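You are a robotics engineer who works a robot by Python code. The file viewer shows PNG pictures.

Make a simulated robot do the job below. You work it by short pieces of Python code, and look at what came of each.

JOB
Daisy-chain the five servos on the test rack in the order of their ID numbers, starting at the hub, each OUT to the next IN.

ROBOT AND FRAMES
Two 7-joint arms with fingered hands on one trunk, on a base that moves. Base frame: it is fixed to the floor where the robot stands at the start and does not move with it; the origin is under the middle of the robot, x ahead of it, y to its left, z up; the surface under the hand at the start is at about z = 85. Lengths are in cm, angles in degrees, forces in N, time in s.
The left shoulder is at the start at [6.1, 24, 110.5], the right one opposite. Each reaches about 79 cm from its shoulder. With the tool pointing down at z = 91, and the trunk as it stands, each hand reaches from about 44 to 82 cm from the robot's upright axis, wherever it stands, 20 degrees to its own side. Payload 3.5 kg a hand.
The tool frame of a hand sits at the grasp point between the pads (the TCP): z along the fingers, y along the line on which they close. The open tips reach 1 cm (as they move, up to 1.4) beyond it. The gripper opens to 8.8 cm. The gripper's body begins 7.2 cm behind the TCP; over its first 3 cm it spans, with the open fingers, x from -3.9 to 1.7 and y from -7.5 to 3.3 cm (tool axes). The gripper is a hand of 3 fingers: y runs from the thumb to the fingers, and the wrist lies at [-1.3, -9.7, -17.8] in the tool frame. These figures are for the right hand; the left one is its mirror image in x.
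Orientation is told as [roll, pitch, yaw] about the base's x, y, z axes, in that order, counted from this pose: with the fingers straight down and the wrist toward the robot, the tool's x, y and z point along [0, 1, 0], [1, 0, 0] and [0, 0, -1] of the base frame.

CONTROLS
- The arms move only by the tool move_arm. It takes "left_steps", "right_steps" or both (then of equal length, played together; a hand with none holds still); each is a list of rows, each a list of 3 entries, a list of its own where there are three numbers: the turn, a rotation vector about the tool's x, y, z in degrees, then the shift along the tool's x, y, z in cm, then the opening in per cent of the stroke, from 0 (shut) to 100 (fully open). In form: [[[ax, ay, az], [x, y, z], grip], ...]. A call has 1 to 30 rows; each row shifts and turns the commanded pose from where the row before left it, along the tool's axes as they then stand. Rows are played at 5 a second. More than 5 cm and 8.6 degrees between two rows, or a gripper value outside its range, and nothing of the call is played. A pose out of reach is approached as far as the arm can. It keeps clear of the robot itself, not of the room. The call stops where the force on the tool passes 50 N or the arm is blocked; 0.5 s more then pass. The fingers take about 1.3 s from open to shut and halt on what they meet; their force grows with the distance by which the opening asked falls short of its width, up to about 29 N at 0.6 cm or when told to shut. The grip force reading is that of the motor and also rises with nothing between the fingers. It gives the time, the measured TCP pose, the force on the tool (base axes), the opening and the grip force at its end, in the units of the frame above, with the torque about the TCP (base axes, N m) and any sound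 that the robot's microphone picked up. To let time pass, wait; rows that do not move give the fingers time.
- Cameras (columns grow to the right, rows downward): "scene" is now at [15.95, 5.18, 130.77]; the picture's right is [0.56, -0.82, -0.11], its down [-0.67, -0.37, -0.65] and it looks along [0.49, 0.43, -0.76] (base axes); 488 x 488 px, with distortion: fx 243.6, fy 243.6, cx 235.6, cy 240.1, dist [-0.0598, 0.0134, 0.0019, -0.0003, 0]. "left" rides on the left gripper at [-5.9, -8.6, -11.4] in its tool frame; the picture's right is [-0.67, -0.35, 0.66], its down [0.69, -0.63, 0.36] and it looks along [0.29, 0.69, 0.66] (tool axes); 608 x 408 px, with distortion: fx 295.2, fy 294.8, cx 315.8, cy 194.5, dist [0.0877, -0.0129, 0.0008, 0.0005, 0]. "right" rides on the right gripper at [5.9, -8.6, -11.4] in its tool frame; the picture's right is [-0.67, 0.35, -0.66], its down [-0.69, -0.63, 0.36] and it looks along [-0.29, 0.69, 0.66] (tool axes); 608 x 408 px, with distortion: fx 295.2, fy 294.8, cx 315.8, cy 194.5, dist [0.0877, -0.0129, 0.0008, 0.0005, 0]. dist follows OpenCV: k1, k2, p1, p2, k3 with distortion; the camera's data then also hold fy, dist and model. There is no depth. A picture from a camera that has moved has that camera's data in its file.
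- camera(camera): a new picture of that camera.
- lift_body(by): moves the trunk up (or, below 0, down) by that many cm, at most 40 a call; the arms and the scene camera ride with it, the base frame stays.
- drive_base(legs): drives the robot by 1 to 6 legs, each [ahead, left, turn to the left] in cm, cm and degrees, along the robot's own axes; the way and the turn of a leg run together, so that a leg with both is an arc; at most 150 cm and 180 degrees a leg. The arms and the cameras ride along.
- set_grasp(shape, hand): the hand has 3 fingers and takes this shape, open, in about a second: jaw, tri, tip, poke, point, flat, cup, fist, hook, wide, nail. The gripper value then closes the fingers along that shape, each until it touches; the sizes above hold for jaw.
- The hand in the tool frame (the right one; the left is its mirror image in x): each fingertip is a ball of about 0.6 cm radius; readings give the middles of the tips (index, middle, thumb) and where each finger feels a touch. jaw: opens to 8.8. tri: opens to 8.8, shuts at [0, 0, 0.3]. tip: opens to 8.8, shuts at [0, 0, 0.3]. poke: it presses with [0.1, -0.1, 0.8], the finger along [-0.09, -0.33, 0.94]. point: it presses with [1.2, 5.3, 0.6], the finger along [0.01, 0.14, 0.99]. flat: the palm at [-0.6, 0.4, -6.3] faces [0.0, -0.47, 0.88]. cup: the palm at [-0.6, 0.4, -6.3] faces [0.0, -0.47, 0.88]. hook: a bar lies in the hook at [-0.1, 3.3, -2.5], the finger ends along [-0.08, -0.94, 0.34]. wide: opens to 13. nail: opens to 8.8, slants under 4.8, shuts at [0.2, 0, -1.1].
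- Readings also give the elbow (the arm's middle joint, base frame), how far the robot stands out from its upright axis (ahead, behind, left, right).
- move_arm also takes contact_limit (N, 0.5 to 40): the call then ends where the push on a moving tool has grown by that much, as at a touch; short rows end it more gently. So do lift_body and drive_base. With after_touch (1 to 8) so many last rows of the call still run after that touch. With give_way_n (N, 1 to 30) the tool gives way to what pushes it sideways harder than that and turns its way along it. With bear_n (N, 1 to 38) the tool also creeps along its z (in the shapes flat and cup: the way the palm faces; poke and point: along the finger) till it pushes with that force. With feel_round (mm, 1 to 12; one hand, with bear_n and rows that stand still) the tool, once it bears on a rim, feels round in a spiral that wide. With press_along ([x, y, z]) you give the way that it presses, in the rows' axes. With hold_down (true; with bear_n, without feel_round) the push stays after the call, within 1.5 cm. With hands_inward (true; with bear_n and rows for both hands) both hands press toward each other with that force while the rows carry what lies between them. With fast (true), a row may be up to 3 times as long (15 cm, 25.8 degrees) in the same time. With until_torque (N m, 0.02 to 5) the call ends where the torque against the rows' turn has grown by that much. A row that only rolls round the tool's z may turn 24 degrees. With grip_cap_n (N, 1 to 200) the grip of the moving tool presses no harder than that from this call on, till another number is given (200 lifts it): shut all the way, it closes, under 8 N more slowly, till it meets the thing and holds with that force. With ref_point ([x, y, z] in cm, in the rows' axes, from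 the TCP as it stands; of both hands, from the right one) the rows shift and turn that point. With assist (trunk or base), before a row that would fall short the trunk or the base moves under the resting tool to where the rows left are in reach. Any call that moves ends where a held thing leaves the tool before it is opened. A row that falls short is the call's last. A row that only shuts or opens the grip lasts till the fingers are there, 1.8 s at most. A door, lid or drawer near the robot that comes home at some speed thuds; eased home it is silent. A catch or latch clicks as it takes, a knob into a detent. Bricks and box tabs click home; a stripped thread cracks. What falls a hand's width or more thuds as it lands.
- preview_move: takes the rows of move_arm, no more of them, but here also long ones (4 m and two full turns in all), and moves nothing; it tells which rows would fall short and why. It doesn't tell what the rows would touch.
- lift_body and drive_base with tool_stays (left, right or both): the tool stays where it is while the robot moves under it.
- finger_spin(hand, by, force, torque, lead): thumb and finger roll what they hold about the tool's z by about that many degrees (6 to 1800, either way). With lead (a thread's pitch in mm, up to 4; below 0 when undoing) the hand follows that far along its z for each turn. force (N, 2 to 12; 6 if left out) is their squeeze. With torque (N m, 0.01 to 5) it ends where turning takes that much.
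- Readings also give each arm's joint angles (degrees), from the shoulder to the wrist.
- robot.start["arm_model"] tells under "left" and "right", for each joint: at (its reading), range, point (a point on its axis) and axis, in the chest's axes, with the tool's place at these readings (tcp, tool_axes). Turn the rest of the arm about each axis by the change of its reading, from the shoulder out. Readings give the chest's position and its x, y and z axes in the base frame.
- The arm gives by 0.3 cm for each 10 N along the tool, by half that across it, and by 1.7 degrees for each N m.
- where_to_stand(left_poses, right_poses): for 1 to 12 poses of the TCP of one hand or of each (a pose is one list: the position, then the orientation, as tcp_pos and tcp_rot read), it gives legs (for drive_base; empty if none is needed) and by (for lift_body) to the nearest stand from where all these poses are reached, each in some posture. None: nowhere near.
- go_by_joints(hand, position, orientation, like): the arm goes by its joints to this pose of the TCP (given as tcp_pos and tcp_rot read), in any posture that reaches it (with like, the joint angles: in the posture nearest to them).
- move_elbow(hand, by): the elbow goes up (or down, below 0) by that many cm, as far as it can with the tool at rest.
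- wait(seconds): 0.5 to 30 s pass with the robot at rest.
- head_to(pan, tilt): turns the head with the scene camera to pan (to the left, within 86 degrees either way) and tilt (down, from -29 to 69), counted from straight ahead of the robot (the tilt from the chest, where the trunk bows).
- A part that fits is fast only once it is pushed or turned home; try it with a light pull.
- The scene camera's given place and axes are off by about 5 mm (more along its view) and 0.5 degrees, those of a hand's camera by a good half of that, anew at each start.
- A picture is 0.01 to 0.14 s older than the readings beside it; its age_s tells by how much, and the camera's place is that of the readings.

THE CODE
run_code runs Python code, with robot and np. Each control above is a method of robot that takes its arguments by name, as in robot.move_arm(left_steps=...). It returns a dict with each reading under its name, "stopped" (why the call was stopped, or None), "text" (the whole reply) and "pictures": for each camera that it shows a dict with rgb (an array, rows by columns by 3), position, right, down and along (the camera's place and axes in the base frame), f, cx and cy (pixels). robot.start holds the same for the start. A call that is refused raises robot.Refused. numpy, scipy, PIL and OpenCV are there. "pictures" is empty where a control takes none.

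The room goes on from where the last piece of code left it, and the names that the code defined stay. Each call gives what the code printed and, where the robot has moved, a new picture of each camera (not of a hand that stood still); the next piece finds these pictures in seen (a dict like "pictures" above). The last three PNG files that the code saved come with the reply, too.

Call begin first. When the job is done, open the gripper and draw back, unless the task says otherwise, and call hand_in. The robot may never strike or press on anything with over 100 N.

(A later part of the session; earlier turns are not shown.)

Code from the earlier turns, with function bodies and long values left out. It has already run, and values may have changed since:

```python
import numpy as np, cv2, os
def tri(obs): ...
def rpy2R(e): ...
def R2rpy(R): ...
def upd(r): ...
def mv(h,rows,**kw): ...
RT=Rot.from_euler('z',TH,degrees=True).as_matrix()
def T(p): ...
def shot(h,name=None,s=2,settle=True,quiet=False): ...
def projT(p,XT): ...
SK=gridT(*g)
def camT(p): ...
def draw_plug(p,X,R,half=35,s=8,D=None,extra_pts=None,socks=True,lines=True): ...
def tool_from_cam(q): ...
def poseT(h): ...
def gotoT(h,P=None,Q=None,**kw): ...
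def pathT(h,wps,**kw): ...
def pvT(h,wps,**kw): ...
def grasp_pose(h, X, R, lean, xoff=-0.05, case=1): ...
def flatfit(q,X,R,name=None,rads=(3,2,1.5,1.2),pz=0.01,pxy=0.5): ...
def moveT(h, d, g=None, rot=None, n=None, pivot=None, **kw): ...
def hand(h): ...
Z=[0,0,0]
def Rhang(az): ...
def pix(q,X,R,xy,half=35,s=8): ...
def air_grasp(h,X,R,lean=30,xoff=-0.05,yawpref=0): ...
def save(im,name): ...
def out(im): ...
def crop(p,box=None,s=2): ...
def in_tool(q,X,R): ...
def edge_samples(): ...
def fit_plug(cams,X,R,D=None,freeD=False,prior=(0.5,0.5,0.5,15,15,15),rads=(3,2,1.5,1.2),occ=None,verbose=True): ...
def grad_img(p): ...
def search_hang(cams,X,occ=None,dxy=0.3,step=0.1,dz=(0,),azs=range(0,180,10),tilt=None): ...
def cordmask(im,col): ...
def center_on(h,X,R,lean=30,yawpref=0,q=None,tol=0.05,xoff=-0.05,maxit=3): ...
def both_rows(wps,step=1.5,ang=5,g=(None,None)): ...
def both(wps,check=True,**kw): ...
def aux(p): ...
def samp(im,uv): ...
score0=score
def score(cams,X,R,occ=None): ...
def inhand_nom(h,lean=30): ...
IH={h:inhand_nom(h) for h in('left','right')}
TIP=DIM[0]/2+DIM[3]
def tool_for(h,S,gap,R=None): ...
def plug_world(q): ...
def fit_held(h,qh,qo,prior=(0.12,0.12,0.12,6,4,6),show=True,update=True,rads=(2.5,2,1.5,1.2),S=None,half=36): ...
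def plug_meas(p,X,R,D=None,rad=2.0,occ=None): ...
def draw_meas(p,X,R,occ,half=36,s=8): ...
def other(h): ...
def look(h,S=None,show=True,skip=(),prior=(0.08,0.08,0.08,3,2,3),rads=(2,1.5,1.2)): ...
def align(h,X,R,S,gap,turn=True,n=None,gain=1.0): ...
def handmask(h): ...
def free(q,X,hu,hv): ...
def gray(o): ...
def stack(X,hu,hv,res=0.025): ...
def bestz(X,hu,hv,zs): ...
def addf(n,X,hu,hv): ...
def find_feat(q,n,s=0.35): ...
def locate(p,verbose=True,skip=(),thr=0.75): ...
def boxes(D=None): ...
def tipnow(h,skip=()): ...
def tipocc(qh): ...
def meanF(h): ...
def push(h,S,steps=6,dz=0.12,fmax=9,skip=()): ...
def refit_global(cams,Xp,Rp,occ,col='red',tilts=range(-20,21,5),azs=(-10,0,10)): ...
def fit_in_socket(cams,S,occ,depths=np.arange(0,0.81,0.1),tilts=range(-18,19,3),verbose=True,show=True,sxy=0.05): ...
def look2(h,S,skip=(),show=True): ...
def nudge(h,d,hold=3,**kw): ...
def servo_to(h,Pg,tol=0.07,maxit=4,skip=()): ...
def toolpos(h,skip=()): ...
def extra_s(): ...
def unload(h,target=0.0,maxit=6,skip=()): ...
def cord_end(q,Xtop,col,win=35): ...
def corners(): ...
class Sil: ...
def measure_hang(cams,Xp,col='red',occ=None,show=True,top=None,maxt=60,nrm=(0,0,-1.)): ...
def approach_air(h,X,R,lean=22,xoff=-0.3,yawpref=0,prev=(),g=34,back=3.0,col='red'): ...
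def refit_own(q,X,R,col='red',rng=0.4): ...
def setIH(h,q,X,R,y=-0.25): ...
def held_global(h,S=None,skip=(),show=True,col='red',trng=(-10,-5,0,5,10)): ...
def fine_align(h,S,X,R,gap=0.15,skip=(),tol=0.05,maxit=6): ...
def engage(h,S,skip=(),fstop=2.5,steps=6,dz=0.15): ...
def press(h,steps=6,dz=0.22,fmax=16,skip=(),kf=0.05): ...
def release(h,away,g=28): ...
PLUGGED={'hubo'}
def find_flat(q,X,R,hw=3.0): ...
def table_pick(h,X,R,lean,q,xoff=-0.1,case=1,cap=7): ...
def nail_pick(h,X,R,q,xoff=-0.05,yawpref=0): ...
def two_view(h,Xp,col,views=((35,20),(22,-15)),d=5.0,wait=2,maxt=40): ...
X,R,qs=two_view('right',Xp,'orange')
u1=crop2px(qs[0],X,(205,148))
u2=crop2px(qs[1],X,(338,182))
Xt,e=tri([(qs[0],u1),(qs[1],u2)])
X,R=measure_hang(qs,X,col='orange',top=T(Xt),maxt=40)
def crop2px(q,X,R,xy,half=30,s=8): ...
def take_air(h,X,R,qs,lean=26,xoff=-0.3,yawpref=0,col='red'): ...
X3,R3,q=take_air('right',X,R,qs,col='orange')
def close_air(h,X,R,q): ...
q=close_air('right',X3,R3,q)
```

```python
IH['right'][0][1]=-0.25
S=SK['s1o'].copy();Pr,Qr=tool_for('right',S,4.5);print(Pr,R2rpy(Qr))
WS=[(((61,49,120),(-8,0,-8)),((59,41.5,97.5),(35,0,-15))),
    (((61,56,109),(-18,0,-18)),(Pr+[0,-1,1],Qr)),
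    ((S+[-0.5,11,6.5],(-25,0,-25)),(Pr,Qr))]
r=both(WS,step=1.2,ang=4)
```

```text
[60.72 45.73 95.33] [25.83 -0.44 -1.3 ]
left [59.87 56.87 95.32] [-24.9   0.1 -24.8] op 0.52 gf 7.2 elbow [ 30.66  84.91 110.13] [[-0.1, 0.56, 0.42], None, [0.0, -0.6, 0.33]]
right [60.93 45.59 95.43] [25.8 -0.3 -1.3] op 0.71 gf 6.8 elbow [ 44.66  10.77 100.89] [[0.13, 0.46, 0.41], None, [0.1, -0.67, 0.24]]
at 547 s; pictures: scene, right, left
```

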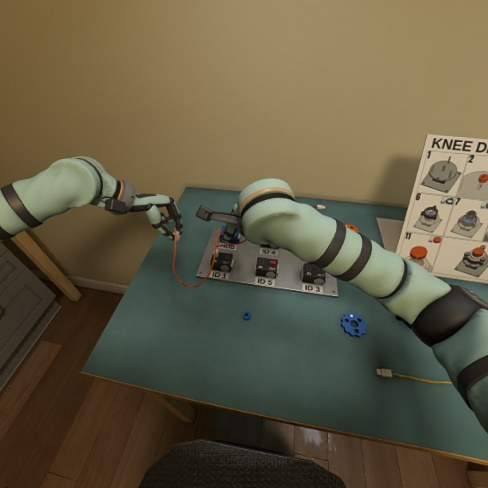

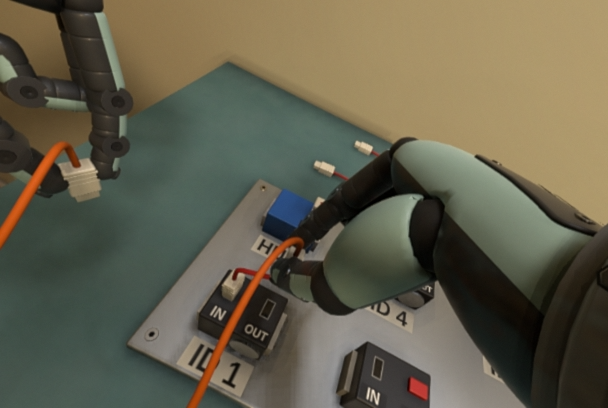

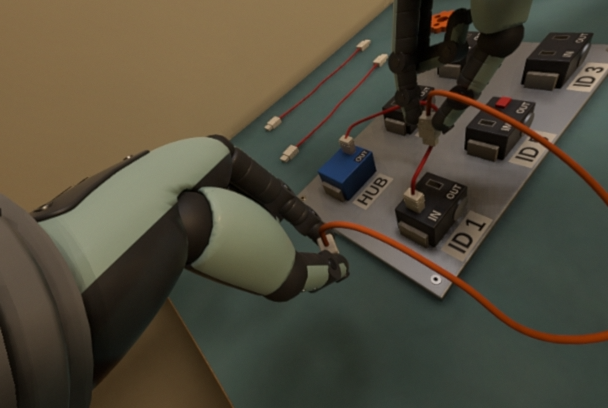

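```python
skip=tuple(PLUGGED)+('s1o',);print(skip)
Pr,Qr=tool_for('right',S,1.6)
r=both([((S+[-0.5,10.5,4.5],(-25,0,-25)),(Pr,Qr))],step=0.8,ang=4)
X,R,qh,qo=held_global('right',S,skip=tuple(PLUGGED))
```

```text
('hubo', 's1i', 's1o')
left [60.09 56.49 93.3 ] [-24.9   0.1 -25.1] op 0.52 gf 7.2 elbow [ 30.87  84.91 108.61] [[-0.13, 0.58, 0.41], None, [0.03, -0.61, 0.32]]
right [60.54 45.97 92.44] [25.8 -0.4 -1.2] op 0.74 gf 7.6 elbow [43.86 10.46 98.79] [[0.08, 0.42, 0.27], None, [0.01, -0.74, 0.29]]
seen 12 4
plug [60.18 46.15 91.66] nose [ 0.1  -0.01 -0.99] wide [0.99 0.09 0.1 ] n [30, 4] medres 0.15 sd [0.03 0.03 0.04 0.6  0.96 2.94] 
in hand [-0.07 -0.51  0.74] lean 26.4 nose y 5.4
tip - socket [-0.14  0.27  1.44] turn needed [ 1.    5.67 -5.95]
at 549 s; pictures: scene, right, left, p0078.png
```

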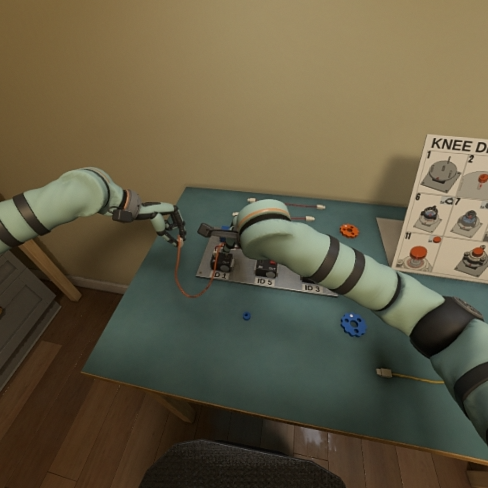

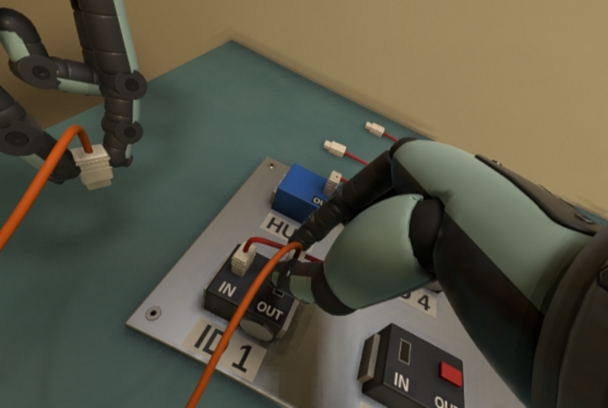

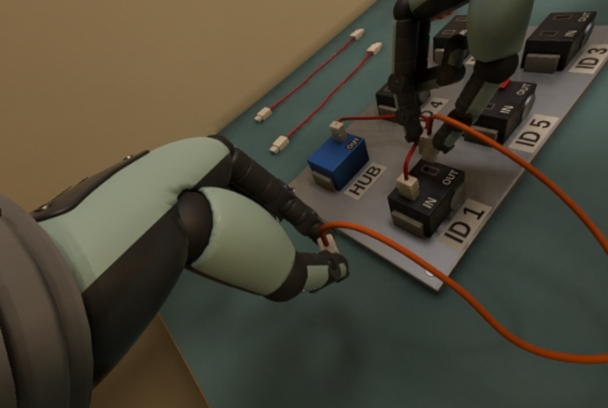

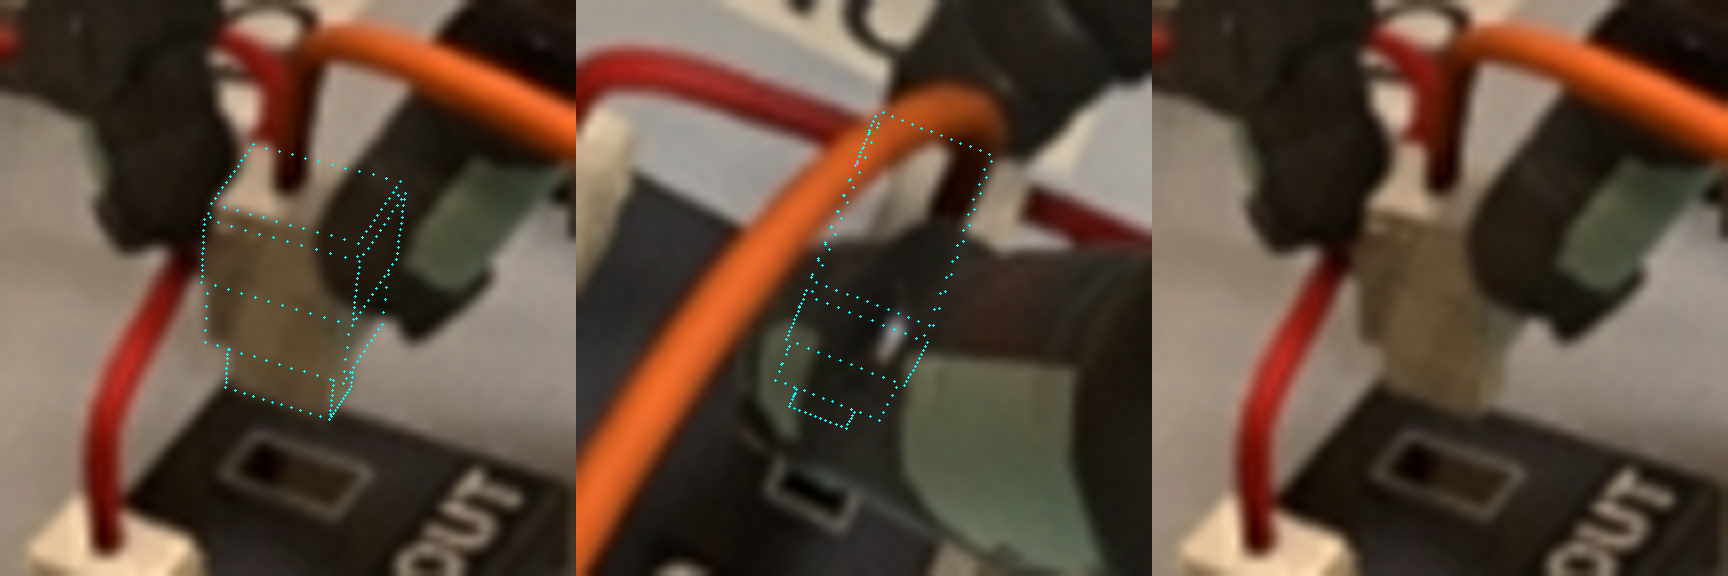

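```python
print('cam',camT(qo)-S)
for P,rp in [(S+[3,9,4.5],(-30,0,-55)),(S+[2,9,3],(-40,0,-45)),(S+[-3,9,3.5],(-25,0,5))]:
    print(P+rpy2R(rp)@[-5.9,-8.6,-11.4]-S,pvT('left',[(P,rp)]))
```

```text
cam [-8.55 13.83 17.47]
[-1.45 16.38 17.32] ['every row is in reach']
[-2.1  17.07 15.53] ['every row is in reach']
[-11.52   7.72  16.33] ['every row is in reach']
at 549 s; pictures: scene
```

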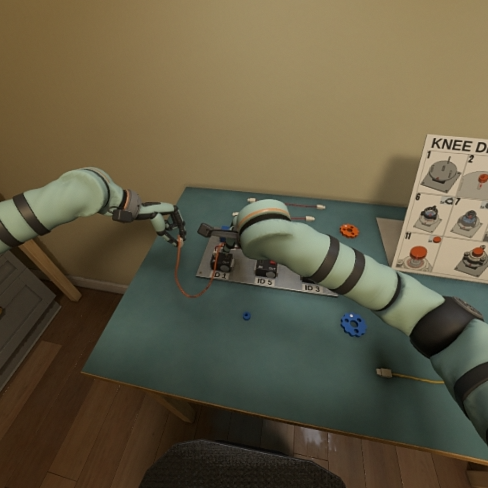

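```python
qo1,qh1=qo,qh
pathT('left',[(S+[2,9.5,4],(-33,0,-50))],step=1.2,ang=4,quiet=True)
a=shot('left',quiet=True);b=shot('right',settle=False,quiet=True);qo2=locate(a,skip=tuple(PLUGGED));qh2=locate(b,skip=tuple(PLUGGED))
print('hand moved',tool_from_cam(qh2)[0]-tool_from_cam(qh1)[0],T(np.array(qh2['rd']['right_tcp_pos'])-qh1['rd']['right_tcp_pos']))
def shifted(q,d):
    q=dict(q);q['position']=np.array(q['position'])+RT@d;return q
dH=tool_from_cam(qh2)[0]-tool_from_cam(qh1)[0]
cams=[shifted(qo1,dH),qo2,qh2];oc=tipocc(qh2)
best=None
for t in np.arange(-0.3,0.61,0.15):
    d=(X-camT(qo1));d/=np.linalg.norm(d)
    X2,R2,_=fit_plug(cams,X+dH+d*t,R,prior=(0.15,0.15,0.15,4,4,6),occ=oc,rads=(2.5,2,1.5,1.2),verbose=False);sc=score0(cams,X2,R2,oc);print(round(t,2),round(sc,2),X2,in_tool(qh2,X2,R2)[0])
    if best is None or sc>best[0]: best=(sc,X2,R2)
_,X2,R2=best;print(R2)
out(np.hstack([draw_plug(q,X2,R2,half=33) for q in cams]))
```

```text
located 245 6 rms 0.03 d [ 0.   -0.01  0.03] [-0.01 -0.    0.02]
located 246 4 rms 0.03 d [0.07 0.01 0.02] [ 0.04 -0.02 -0.01]
hand moved [ 0.   -0.01 -0.  ] [ 0.05 -0.09 -0.17]
-0.3 4.68 [60.07 46.29 91.84] [ 0.14 -0.63  0.64]
-0.15 5.65 [60.16 46.16 91.69] [-0.04 -0.53  0.72]
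0.0 5.96 [60.28 45.99 91.49] [-0.28 -0.42  0.83]
0.15 6.2 [60.29 45.96 91.45] [-0.32 -0.4   0.85]
0.3 6.22 [60.32 45.93 91.42] [-0.36 -0.37  0.86]
0.45 6.23 [60.34 45.93 91.42] [-0.37 -0.36  0.87]
0.6 5.11 [60.44 45.8  91.3 ] [-0.53 -0.25  0.92]
[[ 0.08  1.    0.01]
 [-0.01  0.01 -1.  ]
 [-1.    0.08  0.01]]
at 551 s; pictures: scene, left, p0079.png
```

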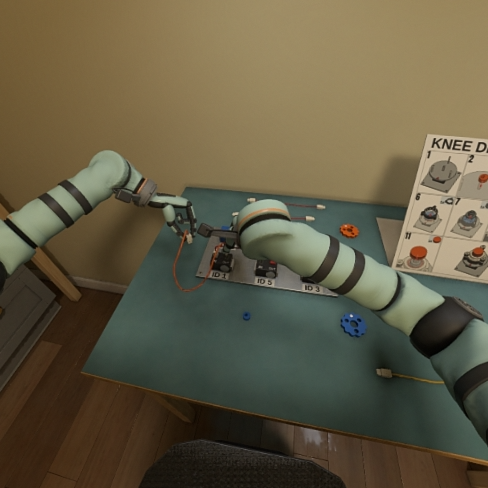

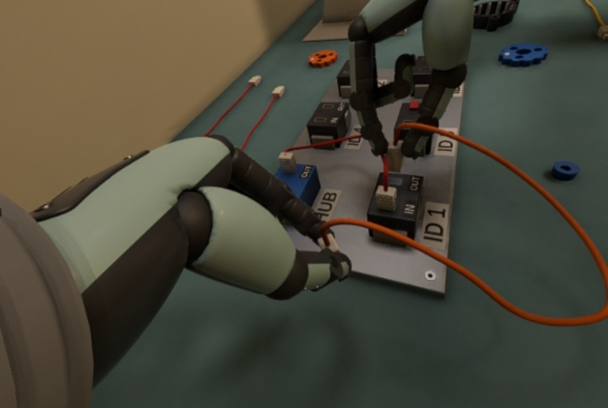

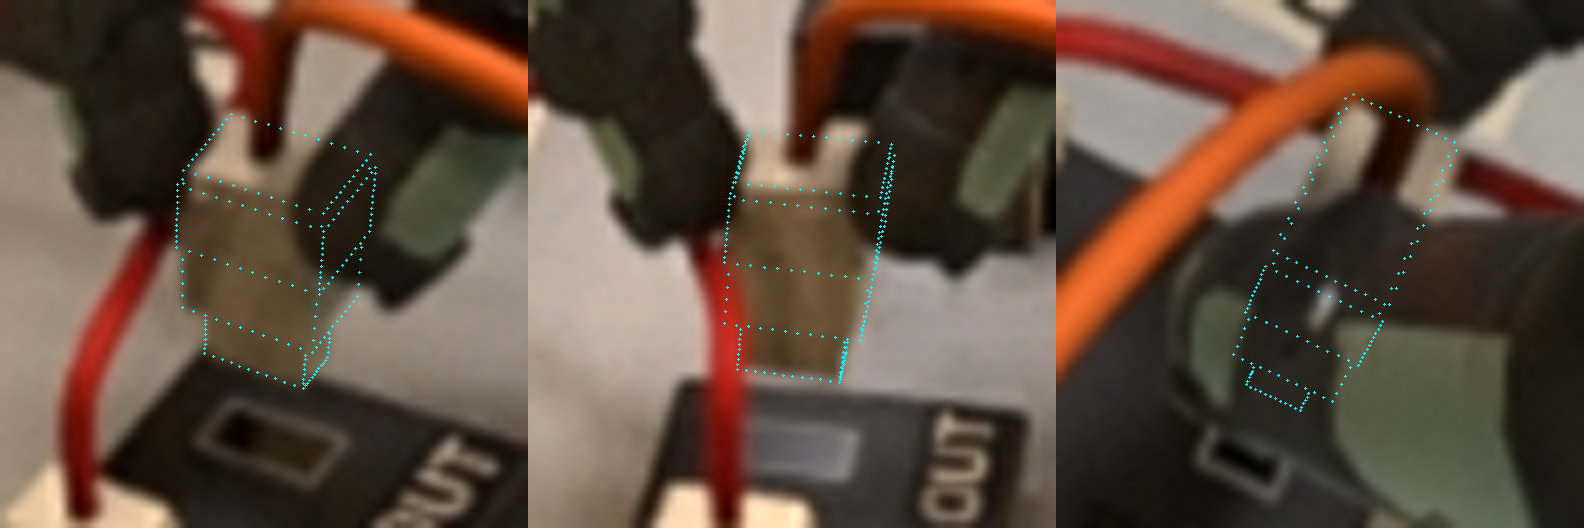

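```python
IH['right']=in_tool(qh2,X2,R2);skip=tuple(PLUGGED)
print('tip',X2+R2[:,0]*TIP-S)
align('right',X2,R2,S,0.45,gain=0.7)
X,R,qh,qo=look('right',S,skip=skip,prior=(0.04,0.04,0.04,2,2,2));hand('right')
```

```text
tip [-0.02  0.04  1.19]
sockets seen 7 4
plug [60.47 45.85 90.73] nose [ 0.04 -0.01 -1.  ] wide [1.   0.01 0.04] n [28, 5] medres 0.16 sd [0.02 0.02 0.02 0.85 1.37 1.88] 
in hand [-0.36 -0.34  0.84] lean 27.0 nose y 4.8
tip - socket [ 0.05 -0.03  0.51] turn needed [ 0.71  2.13 -1.58]
right T [60.88 45.66 91.68] rpy [26.4  2.6 -2.5] F [-0.87  0.24  1.1 ] M [ 0.01  0.01 -0.01] op 0.75 gf 7.5 tips [[0.09, 0.67, 0.34], [0.07, -1.26, 0.22]] stop None ['left_mean force: [-0.36, 0.2, -0.24]', 'left_touch: [[-0.14, 0.48, 0.36], -, [-0.06, -0.59, 0.36]]', 'right_mean force: [0.19, -0.13, 0.1]', 'right_touch: [[0.11, 0.49, 0.27], -, [0.13, -0.82, 0.25]]']
at 553 s; pictures: scene, right, p0080.png
```

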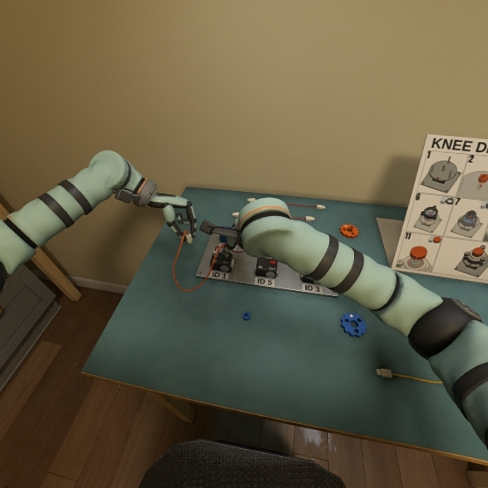

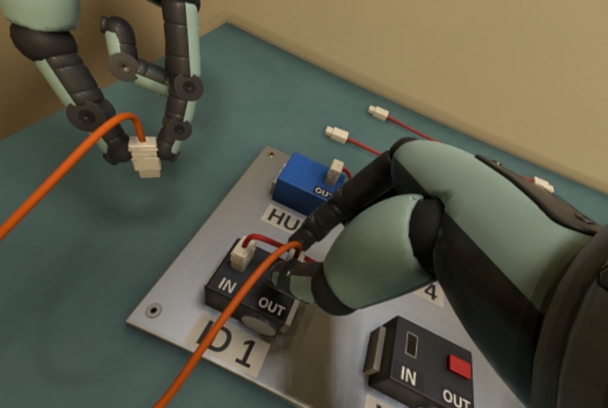

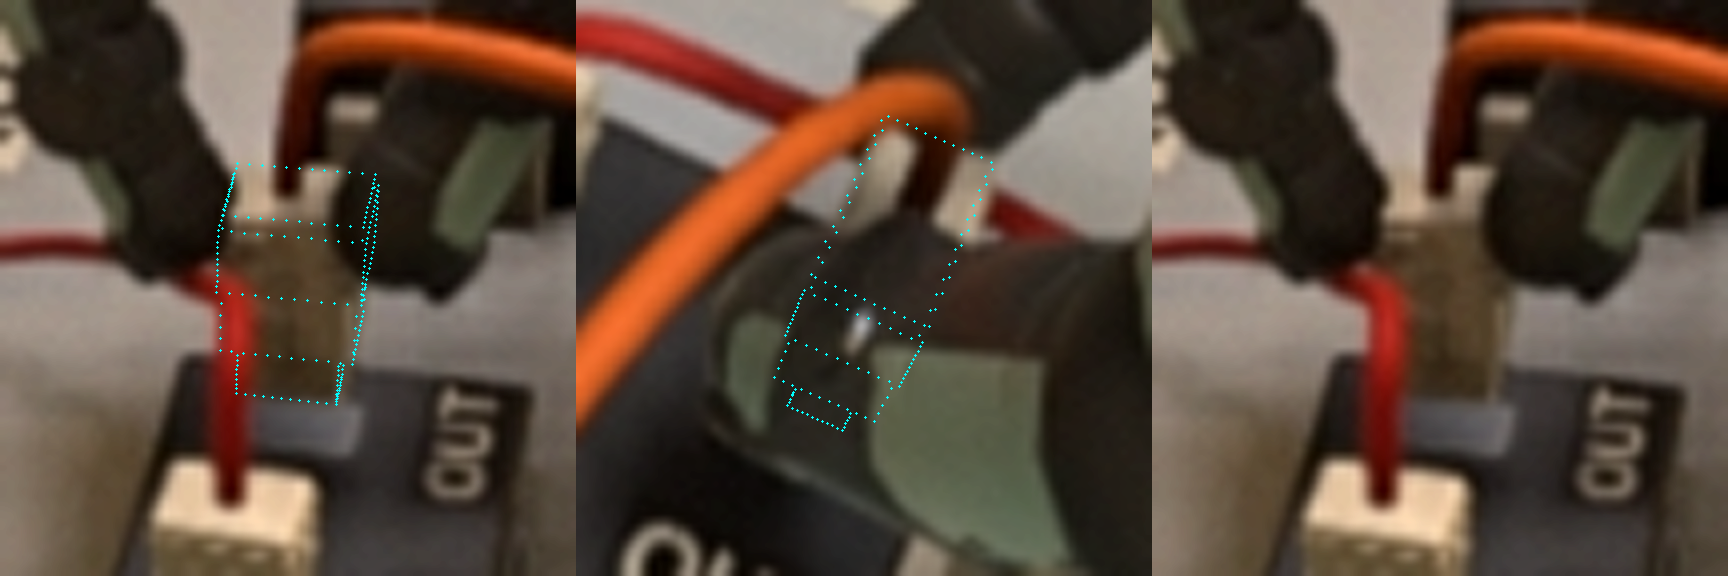

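```python
engage('right',S,skip,steps=8)
X,R,x,qh,qo=look2('right',S,skip)
```

```text
nudge [-0.03  0.   -0.15] F [-0.16 -0.18  0.11] gf 7.1 op 0.75 touch [[0.04, 0.45, 0.35], None, [0.1, -0.78, 0.34]] []
nudge [ 0.    0.   -0.15] F [-0.32  0.17 -0.19] gf 7.2 op 0.75 touch [[0.09, 0.31, 0.25], None, [0.1, -0.81, 0.26]] []
nudge [ 0.04  0.03 -0.15] F [-0.05 -0.24  0.39] gf 7.0 op 0.75 touch [[0.09, 0.37, 0.31], None, [0.09, -0.74, 0.28]] []
nudge [ 0.03 -0.   -0.15] F [0.26 0.03 1.89] gf 7.2 op 0.75 touch [[0.1, 0.37, 0.28], None, [0.1, -0.83, 0.33]] []
nudge [ 0.   -0.   -0.15] F [0.15 0.27 3.59] gf 6.8 op 0.74 touch [[0.02, 0.36, 0.37], None, [0.1, -0.83, 0.3]] []
rigid tip [ 0.01 -0.08 -0.2 ] [-0.19  0.29  4.13]
in socket: off [-0.01  0.04] depth 0.03 tilt u,v,yaw [-18.02   2.82   4.03] top [0.1  0.75 2.18] score 7.4
plug in tool [ 0.18 -0.25  1.01]
at 561 s; pictures: scene, right, p0081.png
```

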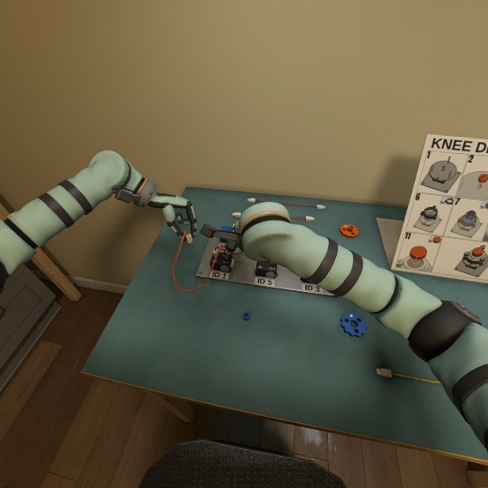

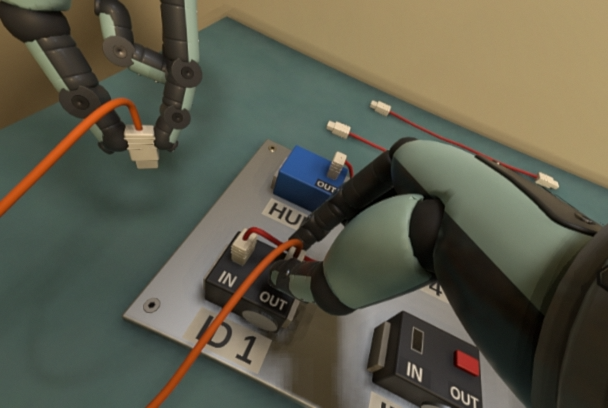

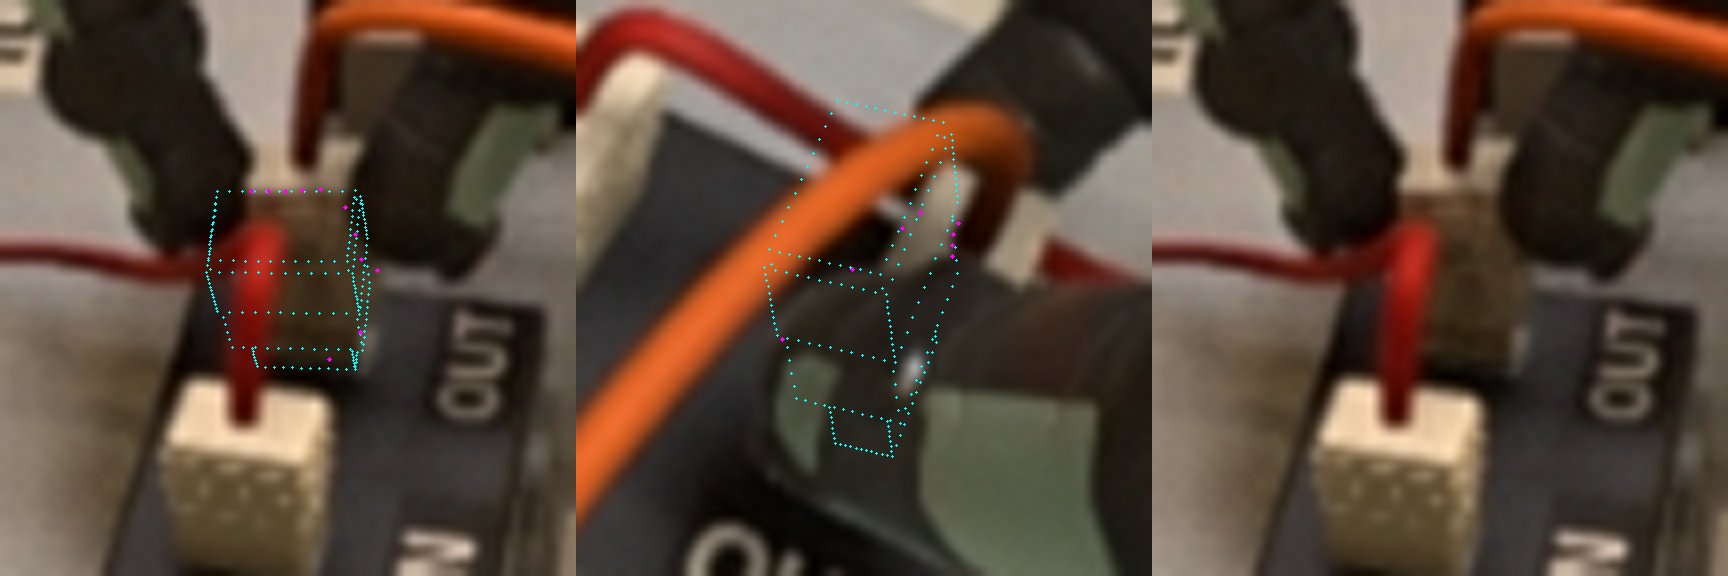

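```python
X,R,x=fit_in_socket([qo,qh],S,tipocc(qh),depths=np.arange(0,0.4,0.05),tilts=range(-4,5,2));print(in_tool(qh,X,R)[0],IH['right'][0])
X,R=fit_held('right',qh,qo,S=S,update=False,prior=(0.06,0.06,0.08,3,3,3),rads=(2,1.5,1.2))
```

```text
in socket: off [-0.03 -0.  ] depth 0.04 tilt u,v,yaw [-0.22 -2.44  2.85] top [-0.13  0.01  2.29] score 5.2
[-0.23 -0.39  0.73] [-0.36 -0.34  0.84]
plug [60.4  45.78 90.1 ] nose [ 0.03 -0.   -1.  ] wide [1.   0.03 0.03] n [16, 4] medres 0.12 sd [0.02 0.04 0.04 1.98 1.18 2.78] 
in hand [-0.35 -0.36  0.77] lean 26.5 nose y 4.5
tip - socket [-0.02 -0.09 -0.12] turn needed [ 0.18  1.93 -2.52]
at 561 s; pictures: p0082.png, p0083.png
```

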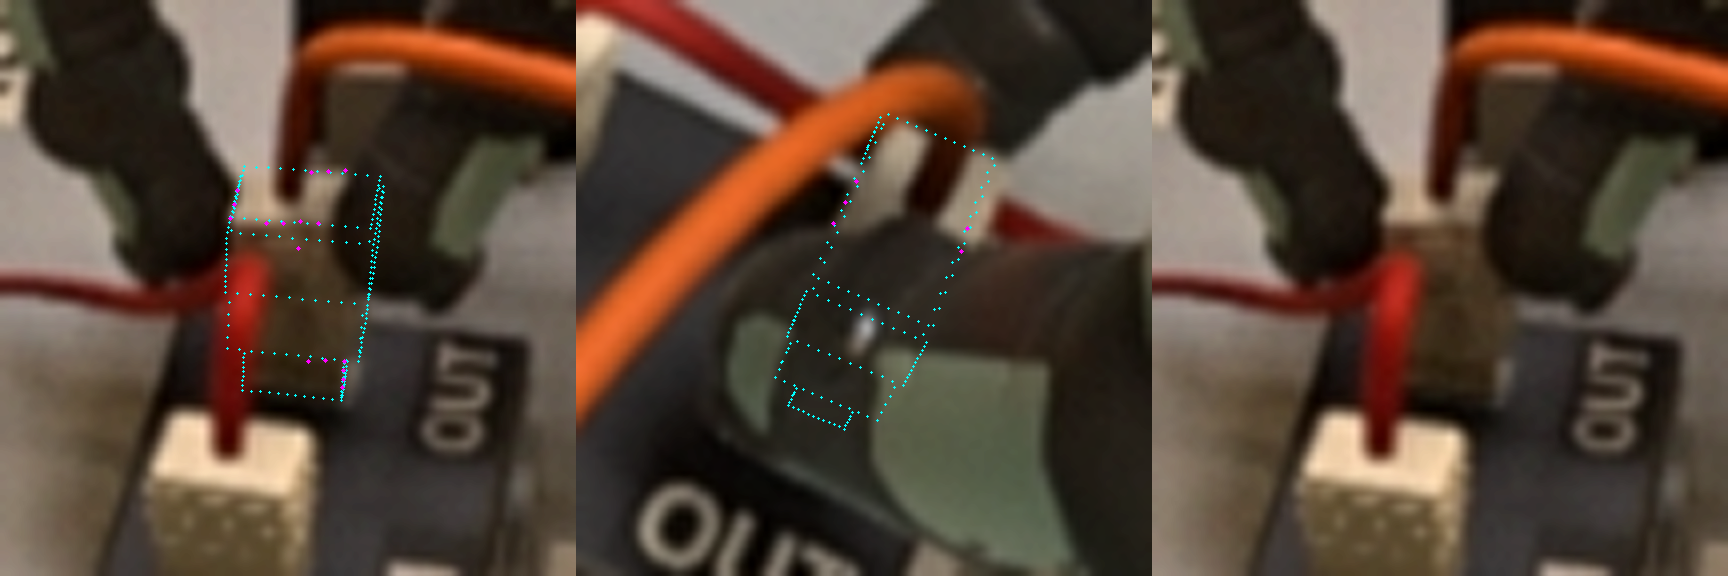

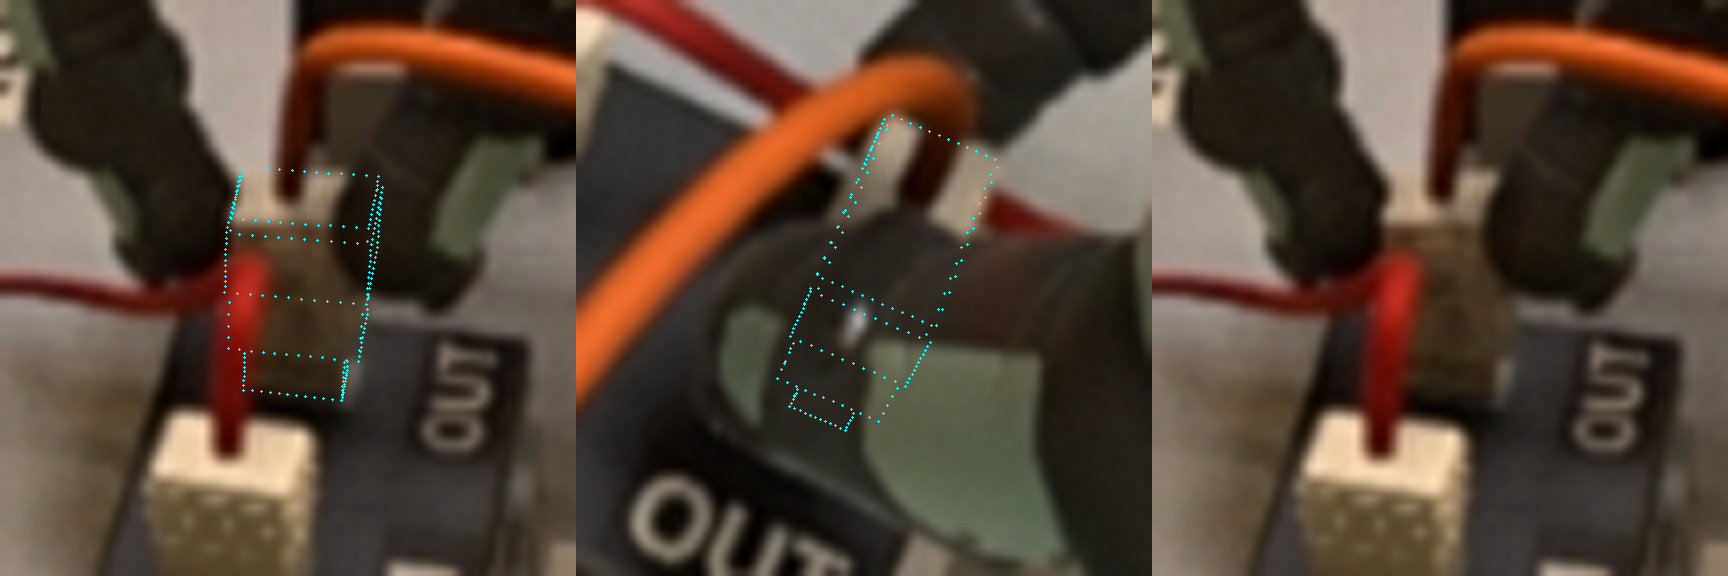

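```python
r=mv('right',[[Z,Z,0]]*3,grip_cap_n=12);print(meanF('right'),r['right_gripper_force'],r.get('right_touch'))
r=mv('right',[[Z,Z,0]]*3,grip_cap_n=16);print(meanF('right'),r['right_gripper_force'],r.get('right_touch'))
sn=press('right',skip=skip,fmax=13);print('snapped',sn)
X,R,qh,qo=None,None,locate(shot('right',quiet=True),False,skip=skip),locate(shot('left',quiet=True),False,skip=skip)
X,R,x=fit_in_socket([qo,qh],S,tipocc(qh),tilts=range(-6,7,3))
```

```text
[-0.7  -0.37  3.38] 11.8 [[0.5, 0.4, 0.29], None, [0.2, -0.81, 0.35]]
[-0.95 -0.41  2.61] 16.3 [[0.07, 0.49, 0.21], None, [0.07, -0.79, 0.24]]
nudge [ 0.    0.   -0.22] F [-0.04  0.52  5.75] gf 16.4 op 0.67 touch [[0.13, 0.41, 0.28], None, [0.1, -0.77, 0.3]] []
   moved [ 0.04  0.01 -0.07] F [-0.03  0.39  5.97] []
nudge [-0.    0.   -0.22] F [0.81 0.81 7.82] gf 15.4 op 0.67 touch [[0.16, 0.56, 0.26], None, [0.16, -0.76, 0.15]] []
   moved [ 0.    0.05 -0.12] F [1.11 0.82 8.01] []
nudge [ 0.06  0.04 -0.22] F [0.97 0.53 9.4 ] gf 16.2 op 0.67 touch [[0.15, 0.52, 0.26], None, [0.17, -0.68, 0.19]] []
   moved [ 0.06  0.12 -0.35] F [0.76 0.51 9.44] []
nudge [ 0.04  0.03 -0.22] F [-0.06  0.37  7.69] gf 16.4 op 0.67 touch [[0.09, 0.48, 0.3], None, [0.08, -0.65, 0.25]] ['heard: snap']
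   moved [ 0.1   0.1  -0.61] F [-0.07  0.2   7.89] []
nudge [-0.    0.   -0.22] F [-0.39  0.12 10.08] gf 16.1 op 0.67 touch [[0.08, 0.42, 0.28], None, [0.13, -0.79, 0.25]] []
   moved [ 0.07  0.09 -0.68] F [-0.4   0.05 10.27] []
snapped True
in socket: off [-0. -0.] depth -0.02 tilt u,v,yaw [-2.08  5.27  1.85] top [0.21 0.08 2.34] score 7.2
at 572 s; pictures: scene, right, p0084.png
```

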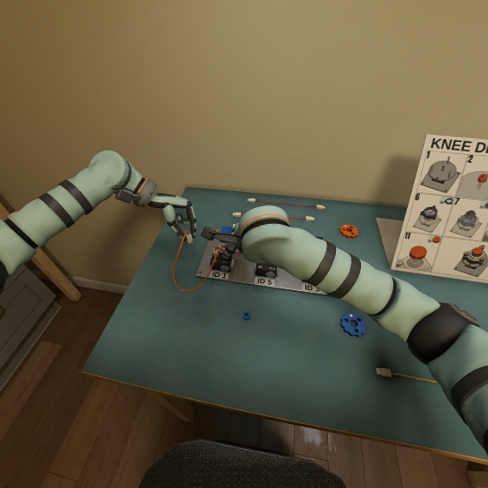

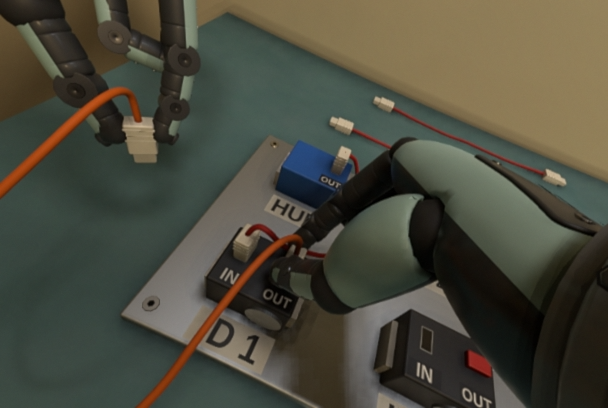

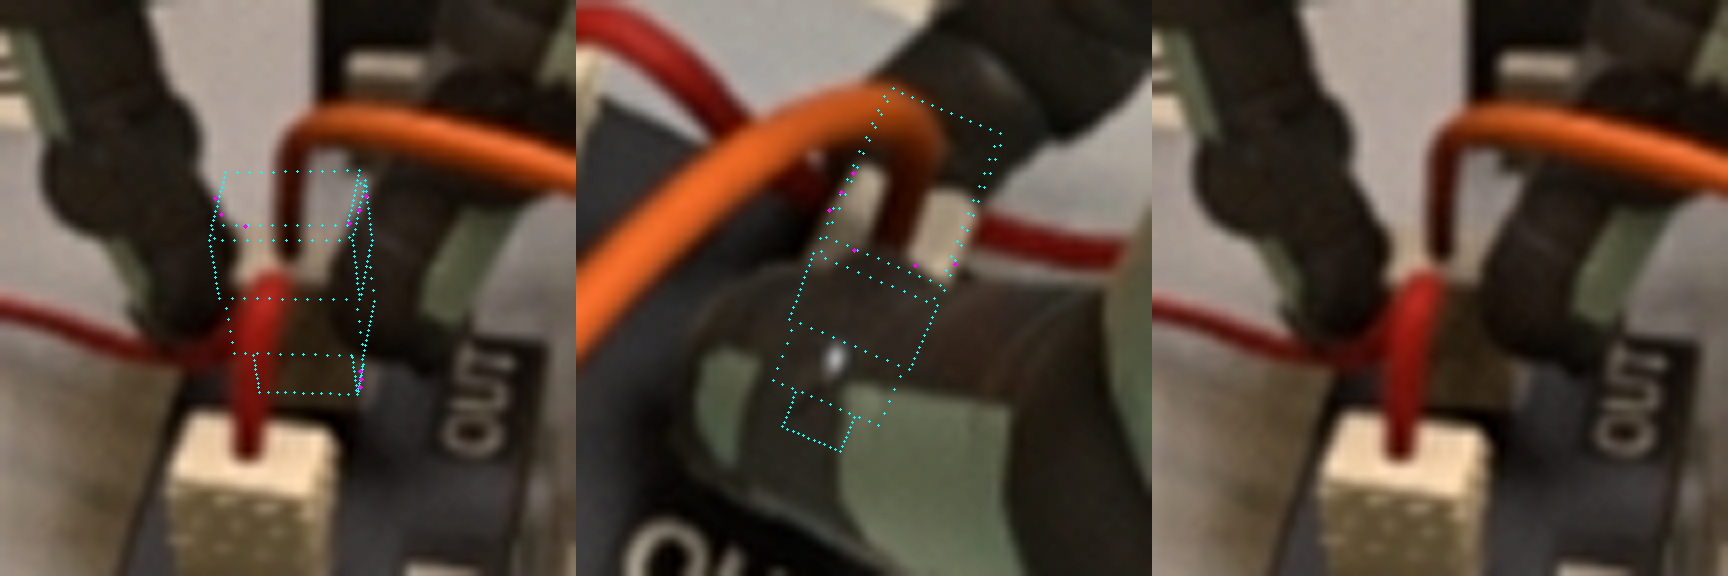

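```python
r=nudge('right',[0,0,-0.15]);print(meanF('right'))
def release2(h,steps,g=28):
    F=meanF(h);nudge(h,[np.clip(F[0]*0.03,-.1,.1),np.clip(F[1]*0.03,-.1,.1),max(0,(F[2]-3.5)*0.06)])
    r=mv(h,[[Z,Z,g]]*4);print(extra_s())
    for d in steps:
        r=moveT(h,d,n=max(2,int(np.linalg.norm(d)/0.7)+1));print(r[h+'_force'],[l for l in r['text'].split('\n') if 'heard' in l],r['stopped'])
    hand(h)
release2('right',[[0,-2.2,0.9],[0,-2,2.5]])
PLUGGED.add('s1o');skip=tuple(PLUGGED)
qh,qo=locate(shot('right',quiet=True),False,skip=skip),locate(shot('left',quiet=True),False,skip=skip)
X,R,x=fit_in_socket([qo,qh],S,tipocc(qh),tilts=range(-6,7,3))
```

```text
nudge [ 0.    0.   -0.15] F [-0.52  0.65 11.89] gf 15.9 op 0.67 touch [[0.11, 0.44, 0.26], None, [0.06, -0.76, 0.19]] []
[-0.52  0.65 11.89]
nudge [-0.02  0.02  0.5 ] F [-0.57 -1.04  2.6 ] gf 15.8 op 0.62 touch [[0.16, 0.41, 0.32], None, [0.07, -0.81, 0.14]] []
[]
[0.4, 0.7, 0.3] [] None
[-0.6, 0.1, -0.1] [] None
right T [60.83 41.59 93.5 ] rpy [26.4  2.5 -2.5] F [-0.52  0.31 -0.1 ] M [-0.02 -0.    0.01] op 2.53 gf 0.0 tips [[0.03, 1.78, 0.35], [0.01, -1.97, 0.29]] stop None ['left_touch: [[-0.13, 0.63, 0.31], -, [0.05, -0.58, 0.27]]']
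in socket: off [-0.01 -0.01] depth 0.67 tilt u,v,yaw [-4.93  2.33  0.44] top [0.06 0.13 1.66] score 13.3
at 580 s; pictures: scene, right, p0085.png
```

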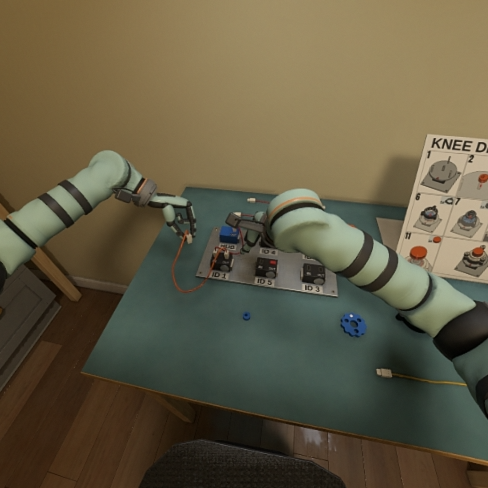

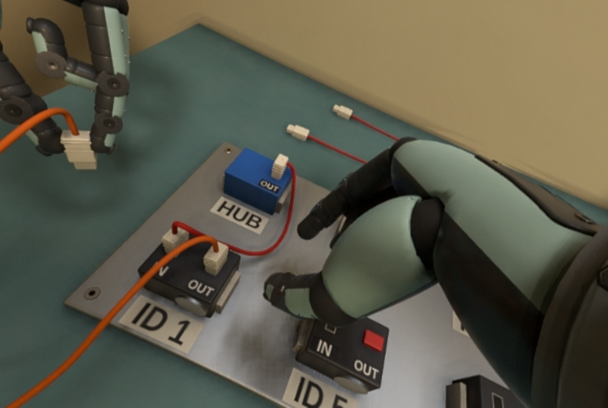

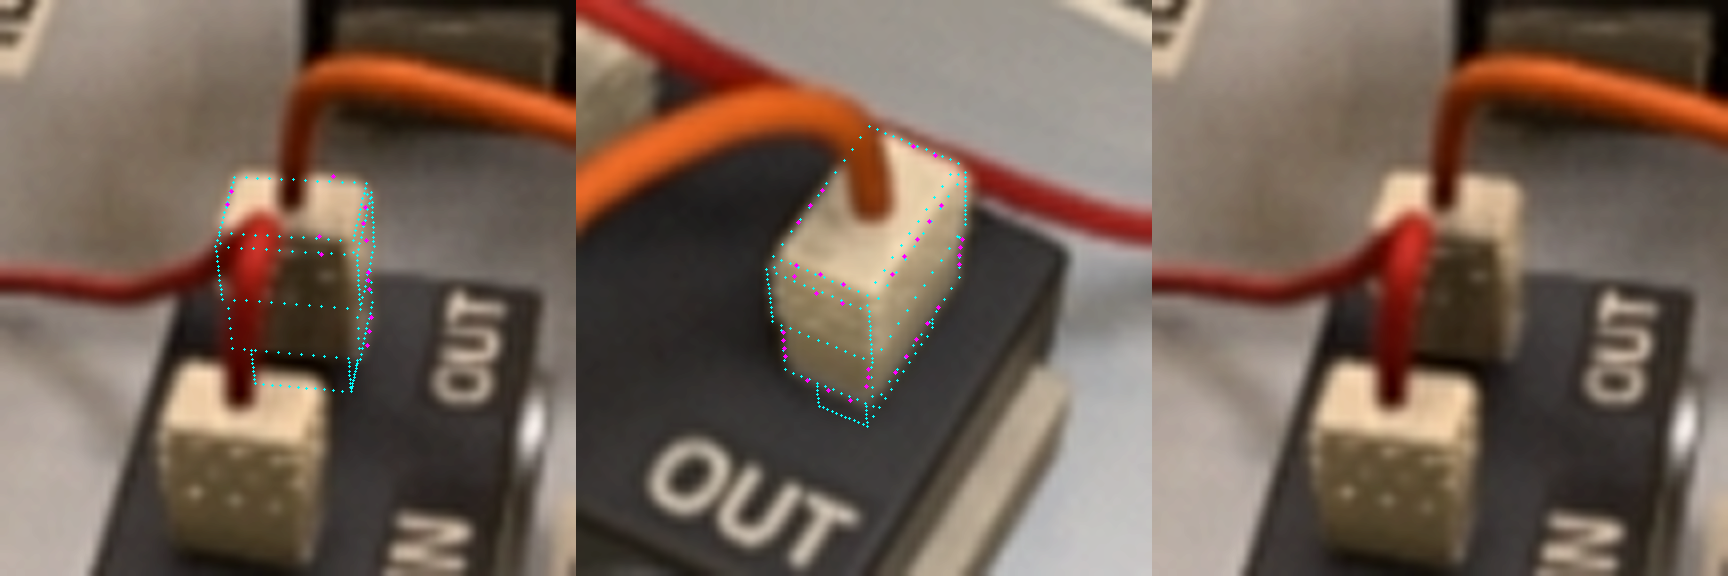

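```python
S=SK['s2i'].copy()
w=[((62,35,98),(25,0,10)),((66,22,98),(25,0,22)),(S+[-0.5,-10.5,5],(25,0,25))];print(pvT('right',w))
pathT('right',w,step=2.5,ang=6,quiet=True);hand('right')
w=[((61,54,101),(-28,0,-35)),((59,50,109),(-25,0,-20)),((58,43,109),(-25,0,-10)),((58.5,36.5,105),(-25,0,-5))];print(pvT('left',w))
r=pathT('left',w,step=1.0,ang=4,quiet=True);hand('left');print([l for l in r['text'].split('\n') if 'heard' in l])
```

```text
['every row is in reach']
right T [68.74 16.88 93.69] rpy [25.1  0.4 25. ] F [-0.76 -0.56 -0.5 ] M [-0.01 -0.03  0.  ] op 2.53 gf 0.0 tips [[0.03, 1.78, 0.35], [0.01, -1.97, 0.29]] stop None ['left_touch: [[0.05, 0.45, 0.29], -, [0.12, -0.64, 0.31]]']
['every row is in reach']
left T [ 58.45  36.57 105.04] rpy [-24.7  -0.1  -5. ] F [-0.34  0.78  0.4 ] M [-0.01 -0.01  0.03] op 0.25 gf 7.5 tips [[-0.1, 0.91, 0.49], [0.11, -1.08, 0.26]] stop None ['left_touch: [[0.08, 0.45, 0.37], -, [0.11, -0.65, 0.3]]']
[]
at 592 s; pictures: scene, right, left
```

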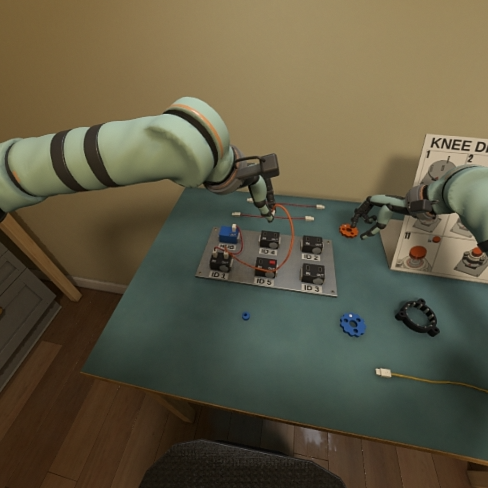

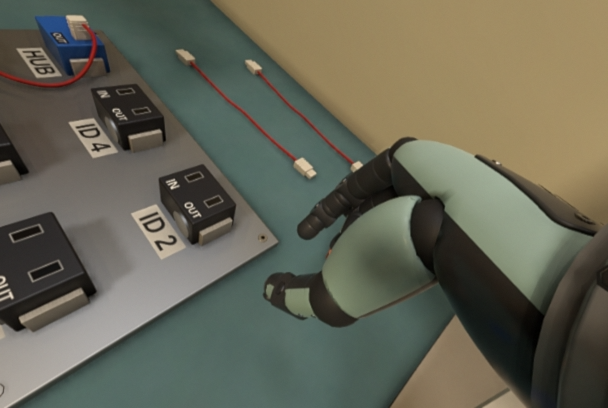

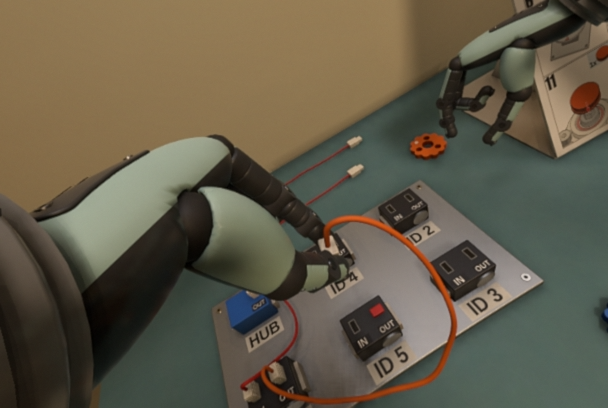

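```python
Pl,Ql=tool_for('left',S,3.0);print(Pl,R2rpy(Ql))
w=[((62,37,99),(-25,0,-3)),((66,34,96),(-25,0,-2)),(Pl,Ql)];print(pvT('left',w))
r=pathT('left',w,step=0.9,ang=4,quiet=True);hand('left');print([l for l in r['text'].split('\n') if 'heard' in l])
a=shot('right',quiet=True);out(a['rgb'])
```

```text
[69.18 27.49 93.82] [-24.64  -0.22  -3.36]
['every row is in reach']
left T [69.14 27.37 93.67] rpy [-24.8   0.1  -3.7] F [ 0.04 -0.98 -0.1 ] M [-0.08 -0.02  0.01] op 0.34 gf 6.9 tips [[-0.1, 0.79, 0.37], [0.11, -1.08, 0.26]] stop None ['left_touch: [[-0.02, 0.46, 0.44], -, [-0.01, -0.67, 0.32]]']
[]
at 598 s; pictures: scene, left, p0086.png
```

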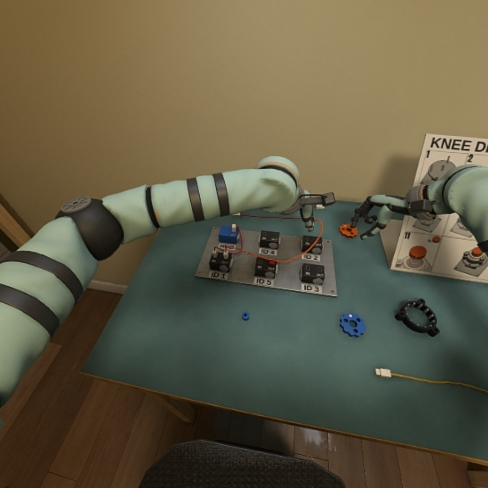

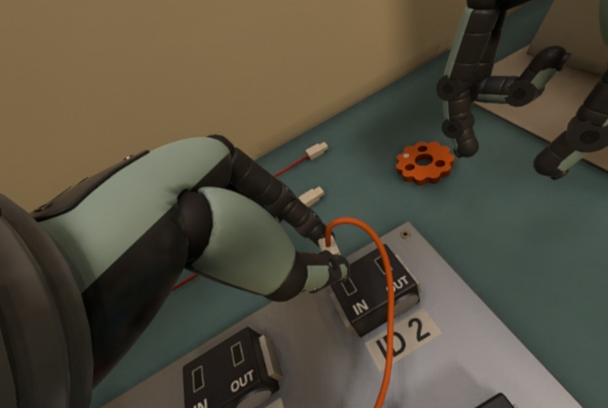

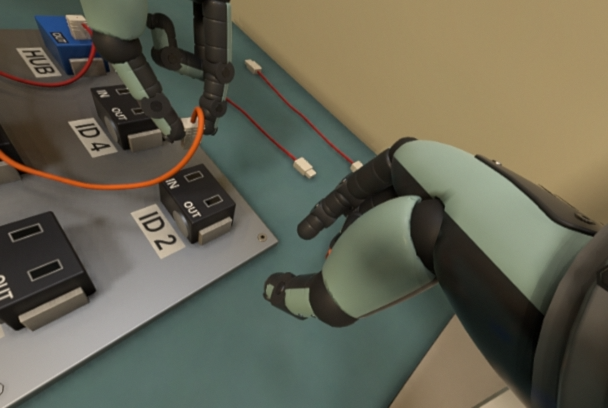

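```python
qo=locate(shot('right',quiet=True),skip=skip);qh=locate(shot('left',quiet=True),skip=skip)
Xw,Rw=plug_world(qh)
out(np.hstack([draw_plug(qo,Xw,Rw,half=36),draw_plug(qo,Xw,Rw,half=36,lines=False),draw_plug(qh,Xw,Rw,half=36)]))
```

```text
located 268 12 rms 0.05 d [ 0.03  0.02 -0.05] [-0.03 -0.07  0.02]
located 269 4 rms 0.02 d [ 0.   -0.03 -0.05] [ 0.    0.01 -0.05]
at 599 s; pictures: scene, p0087.png
```

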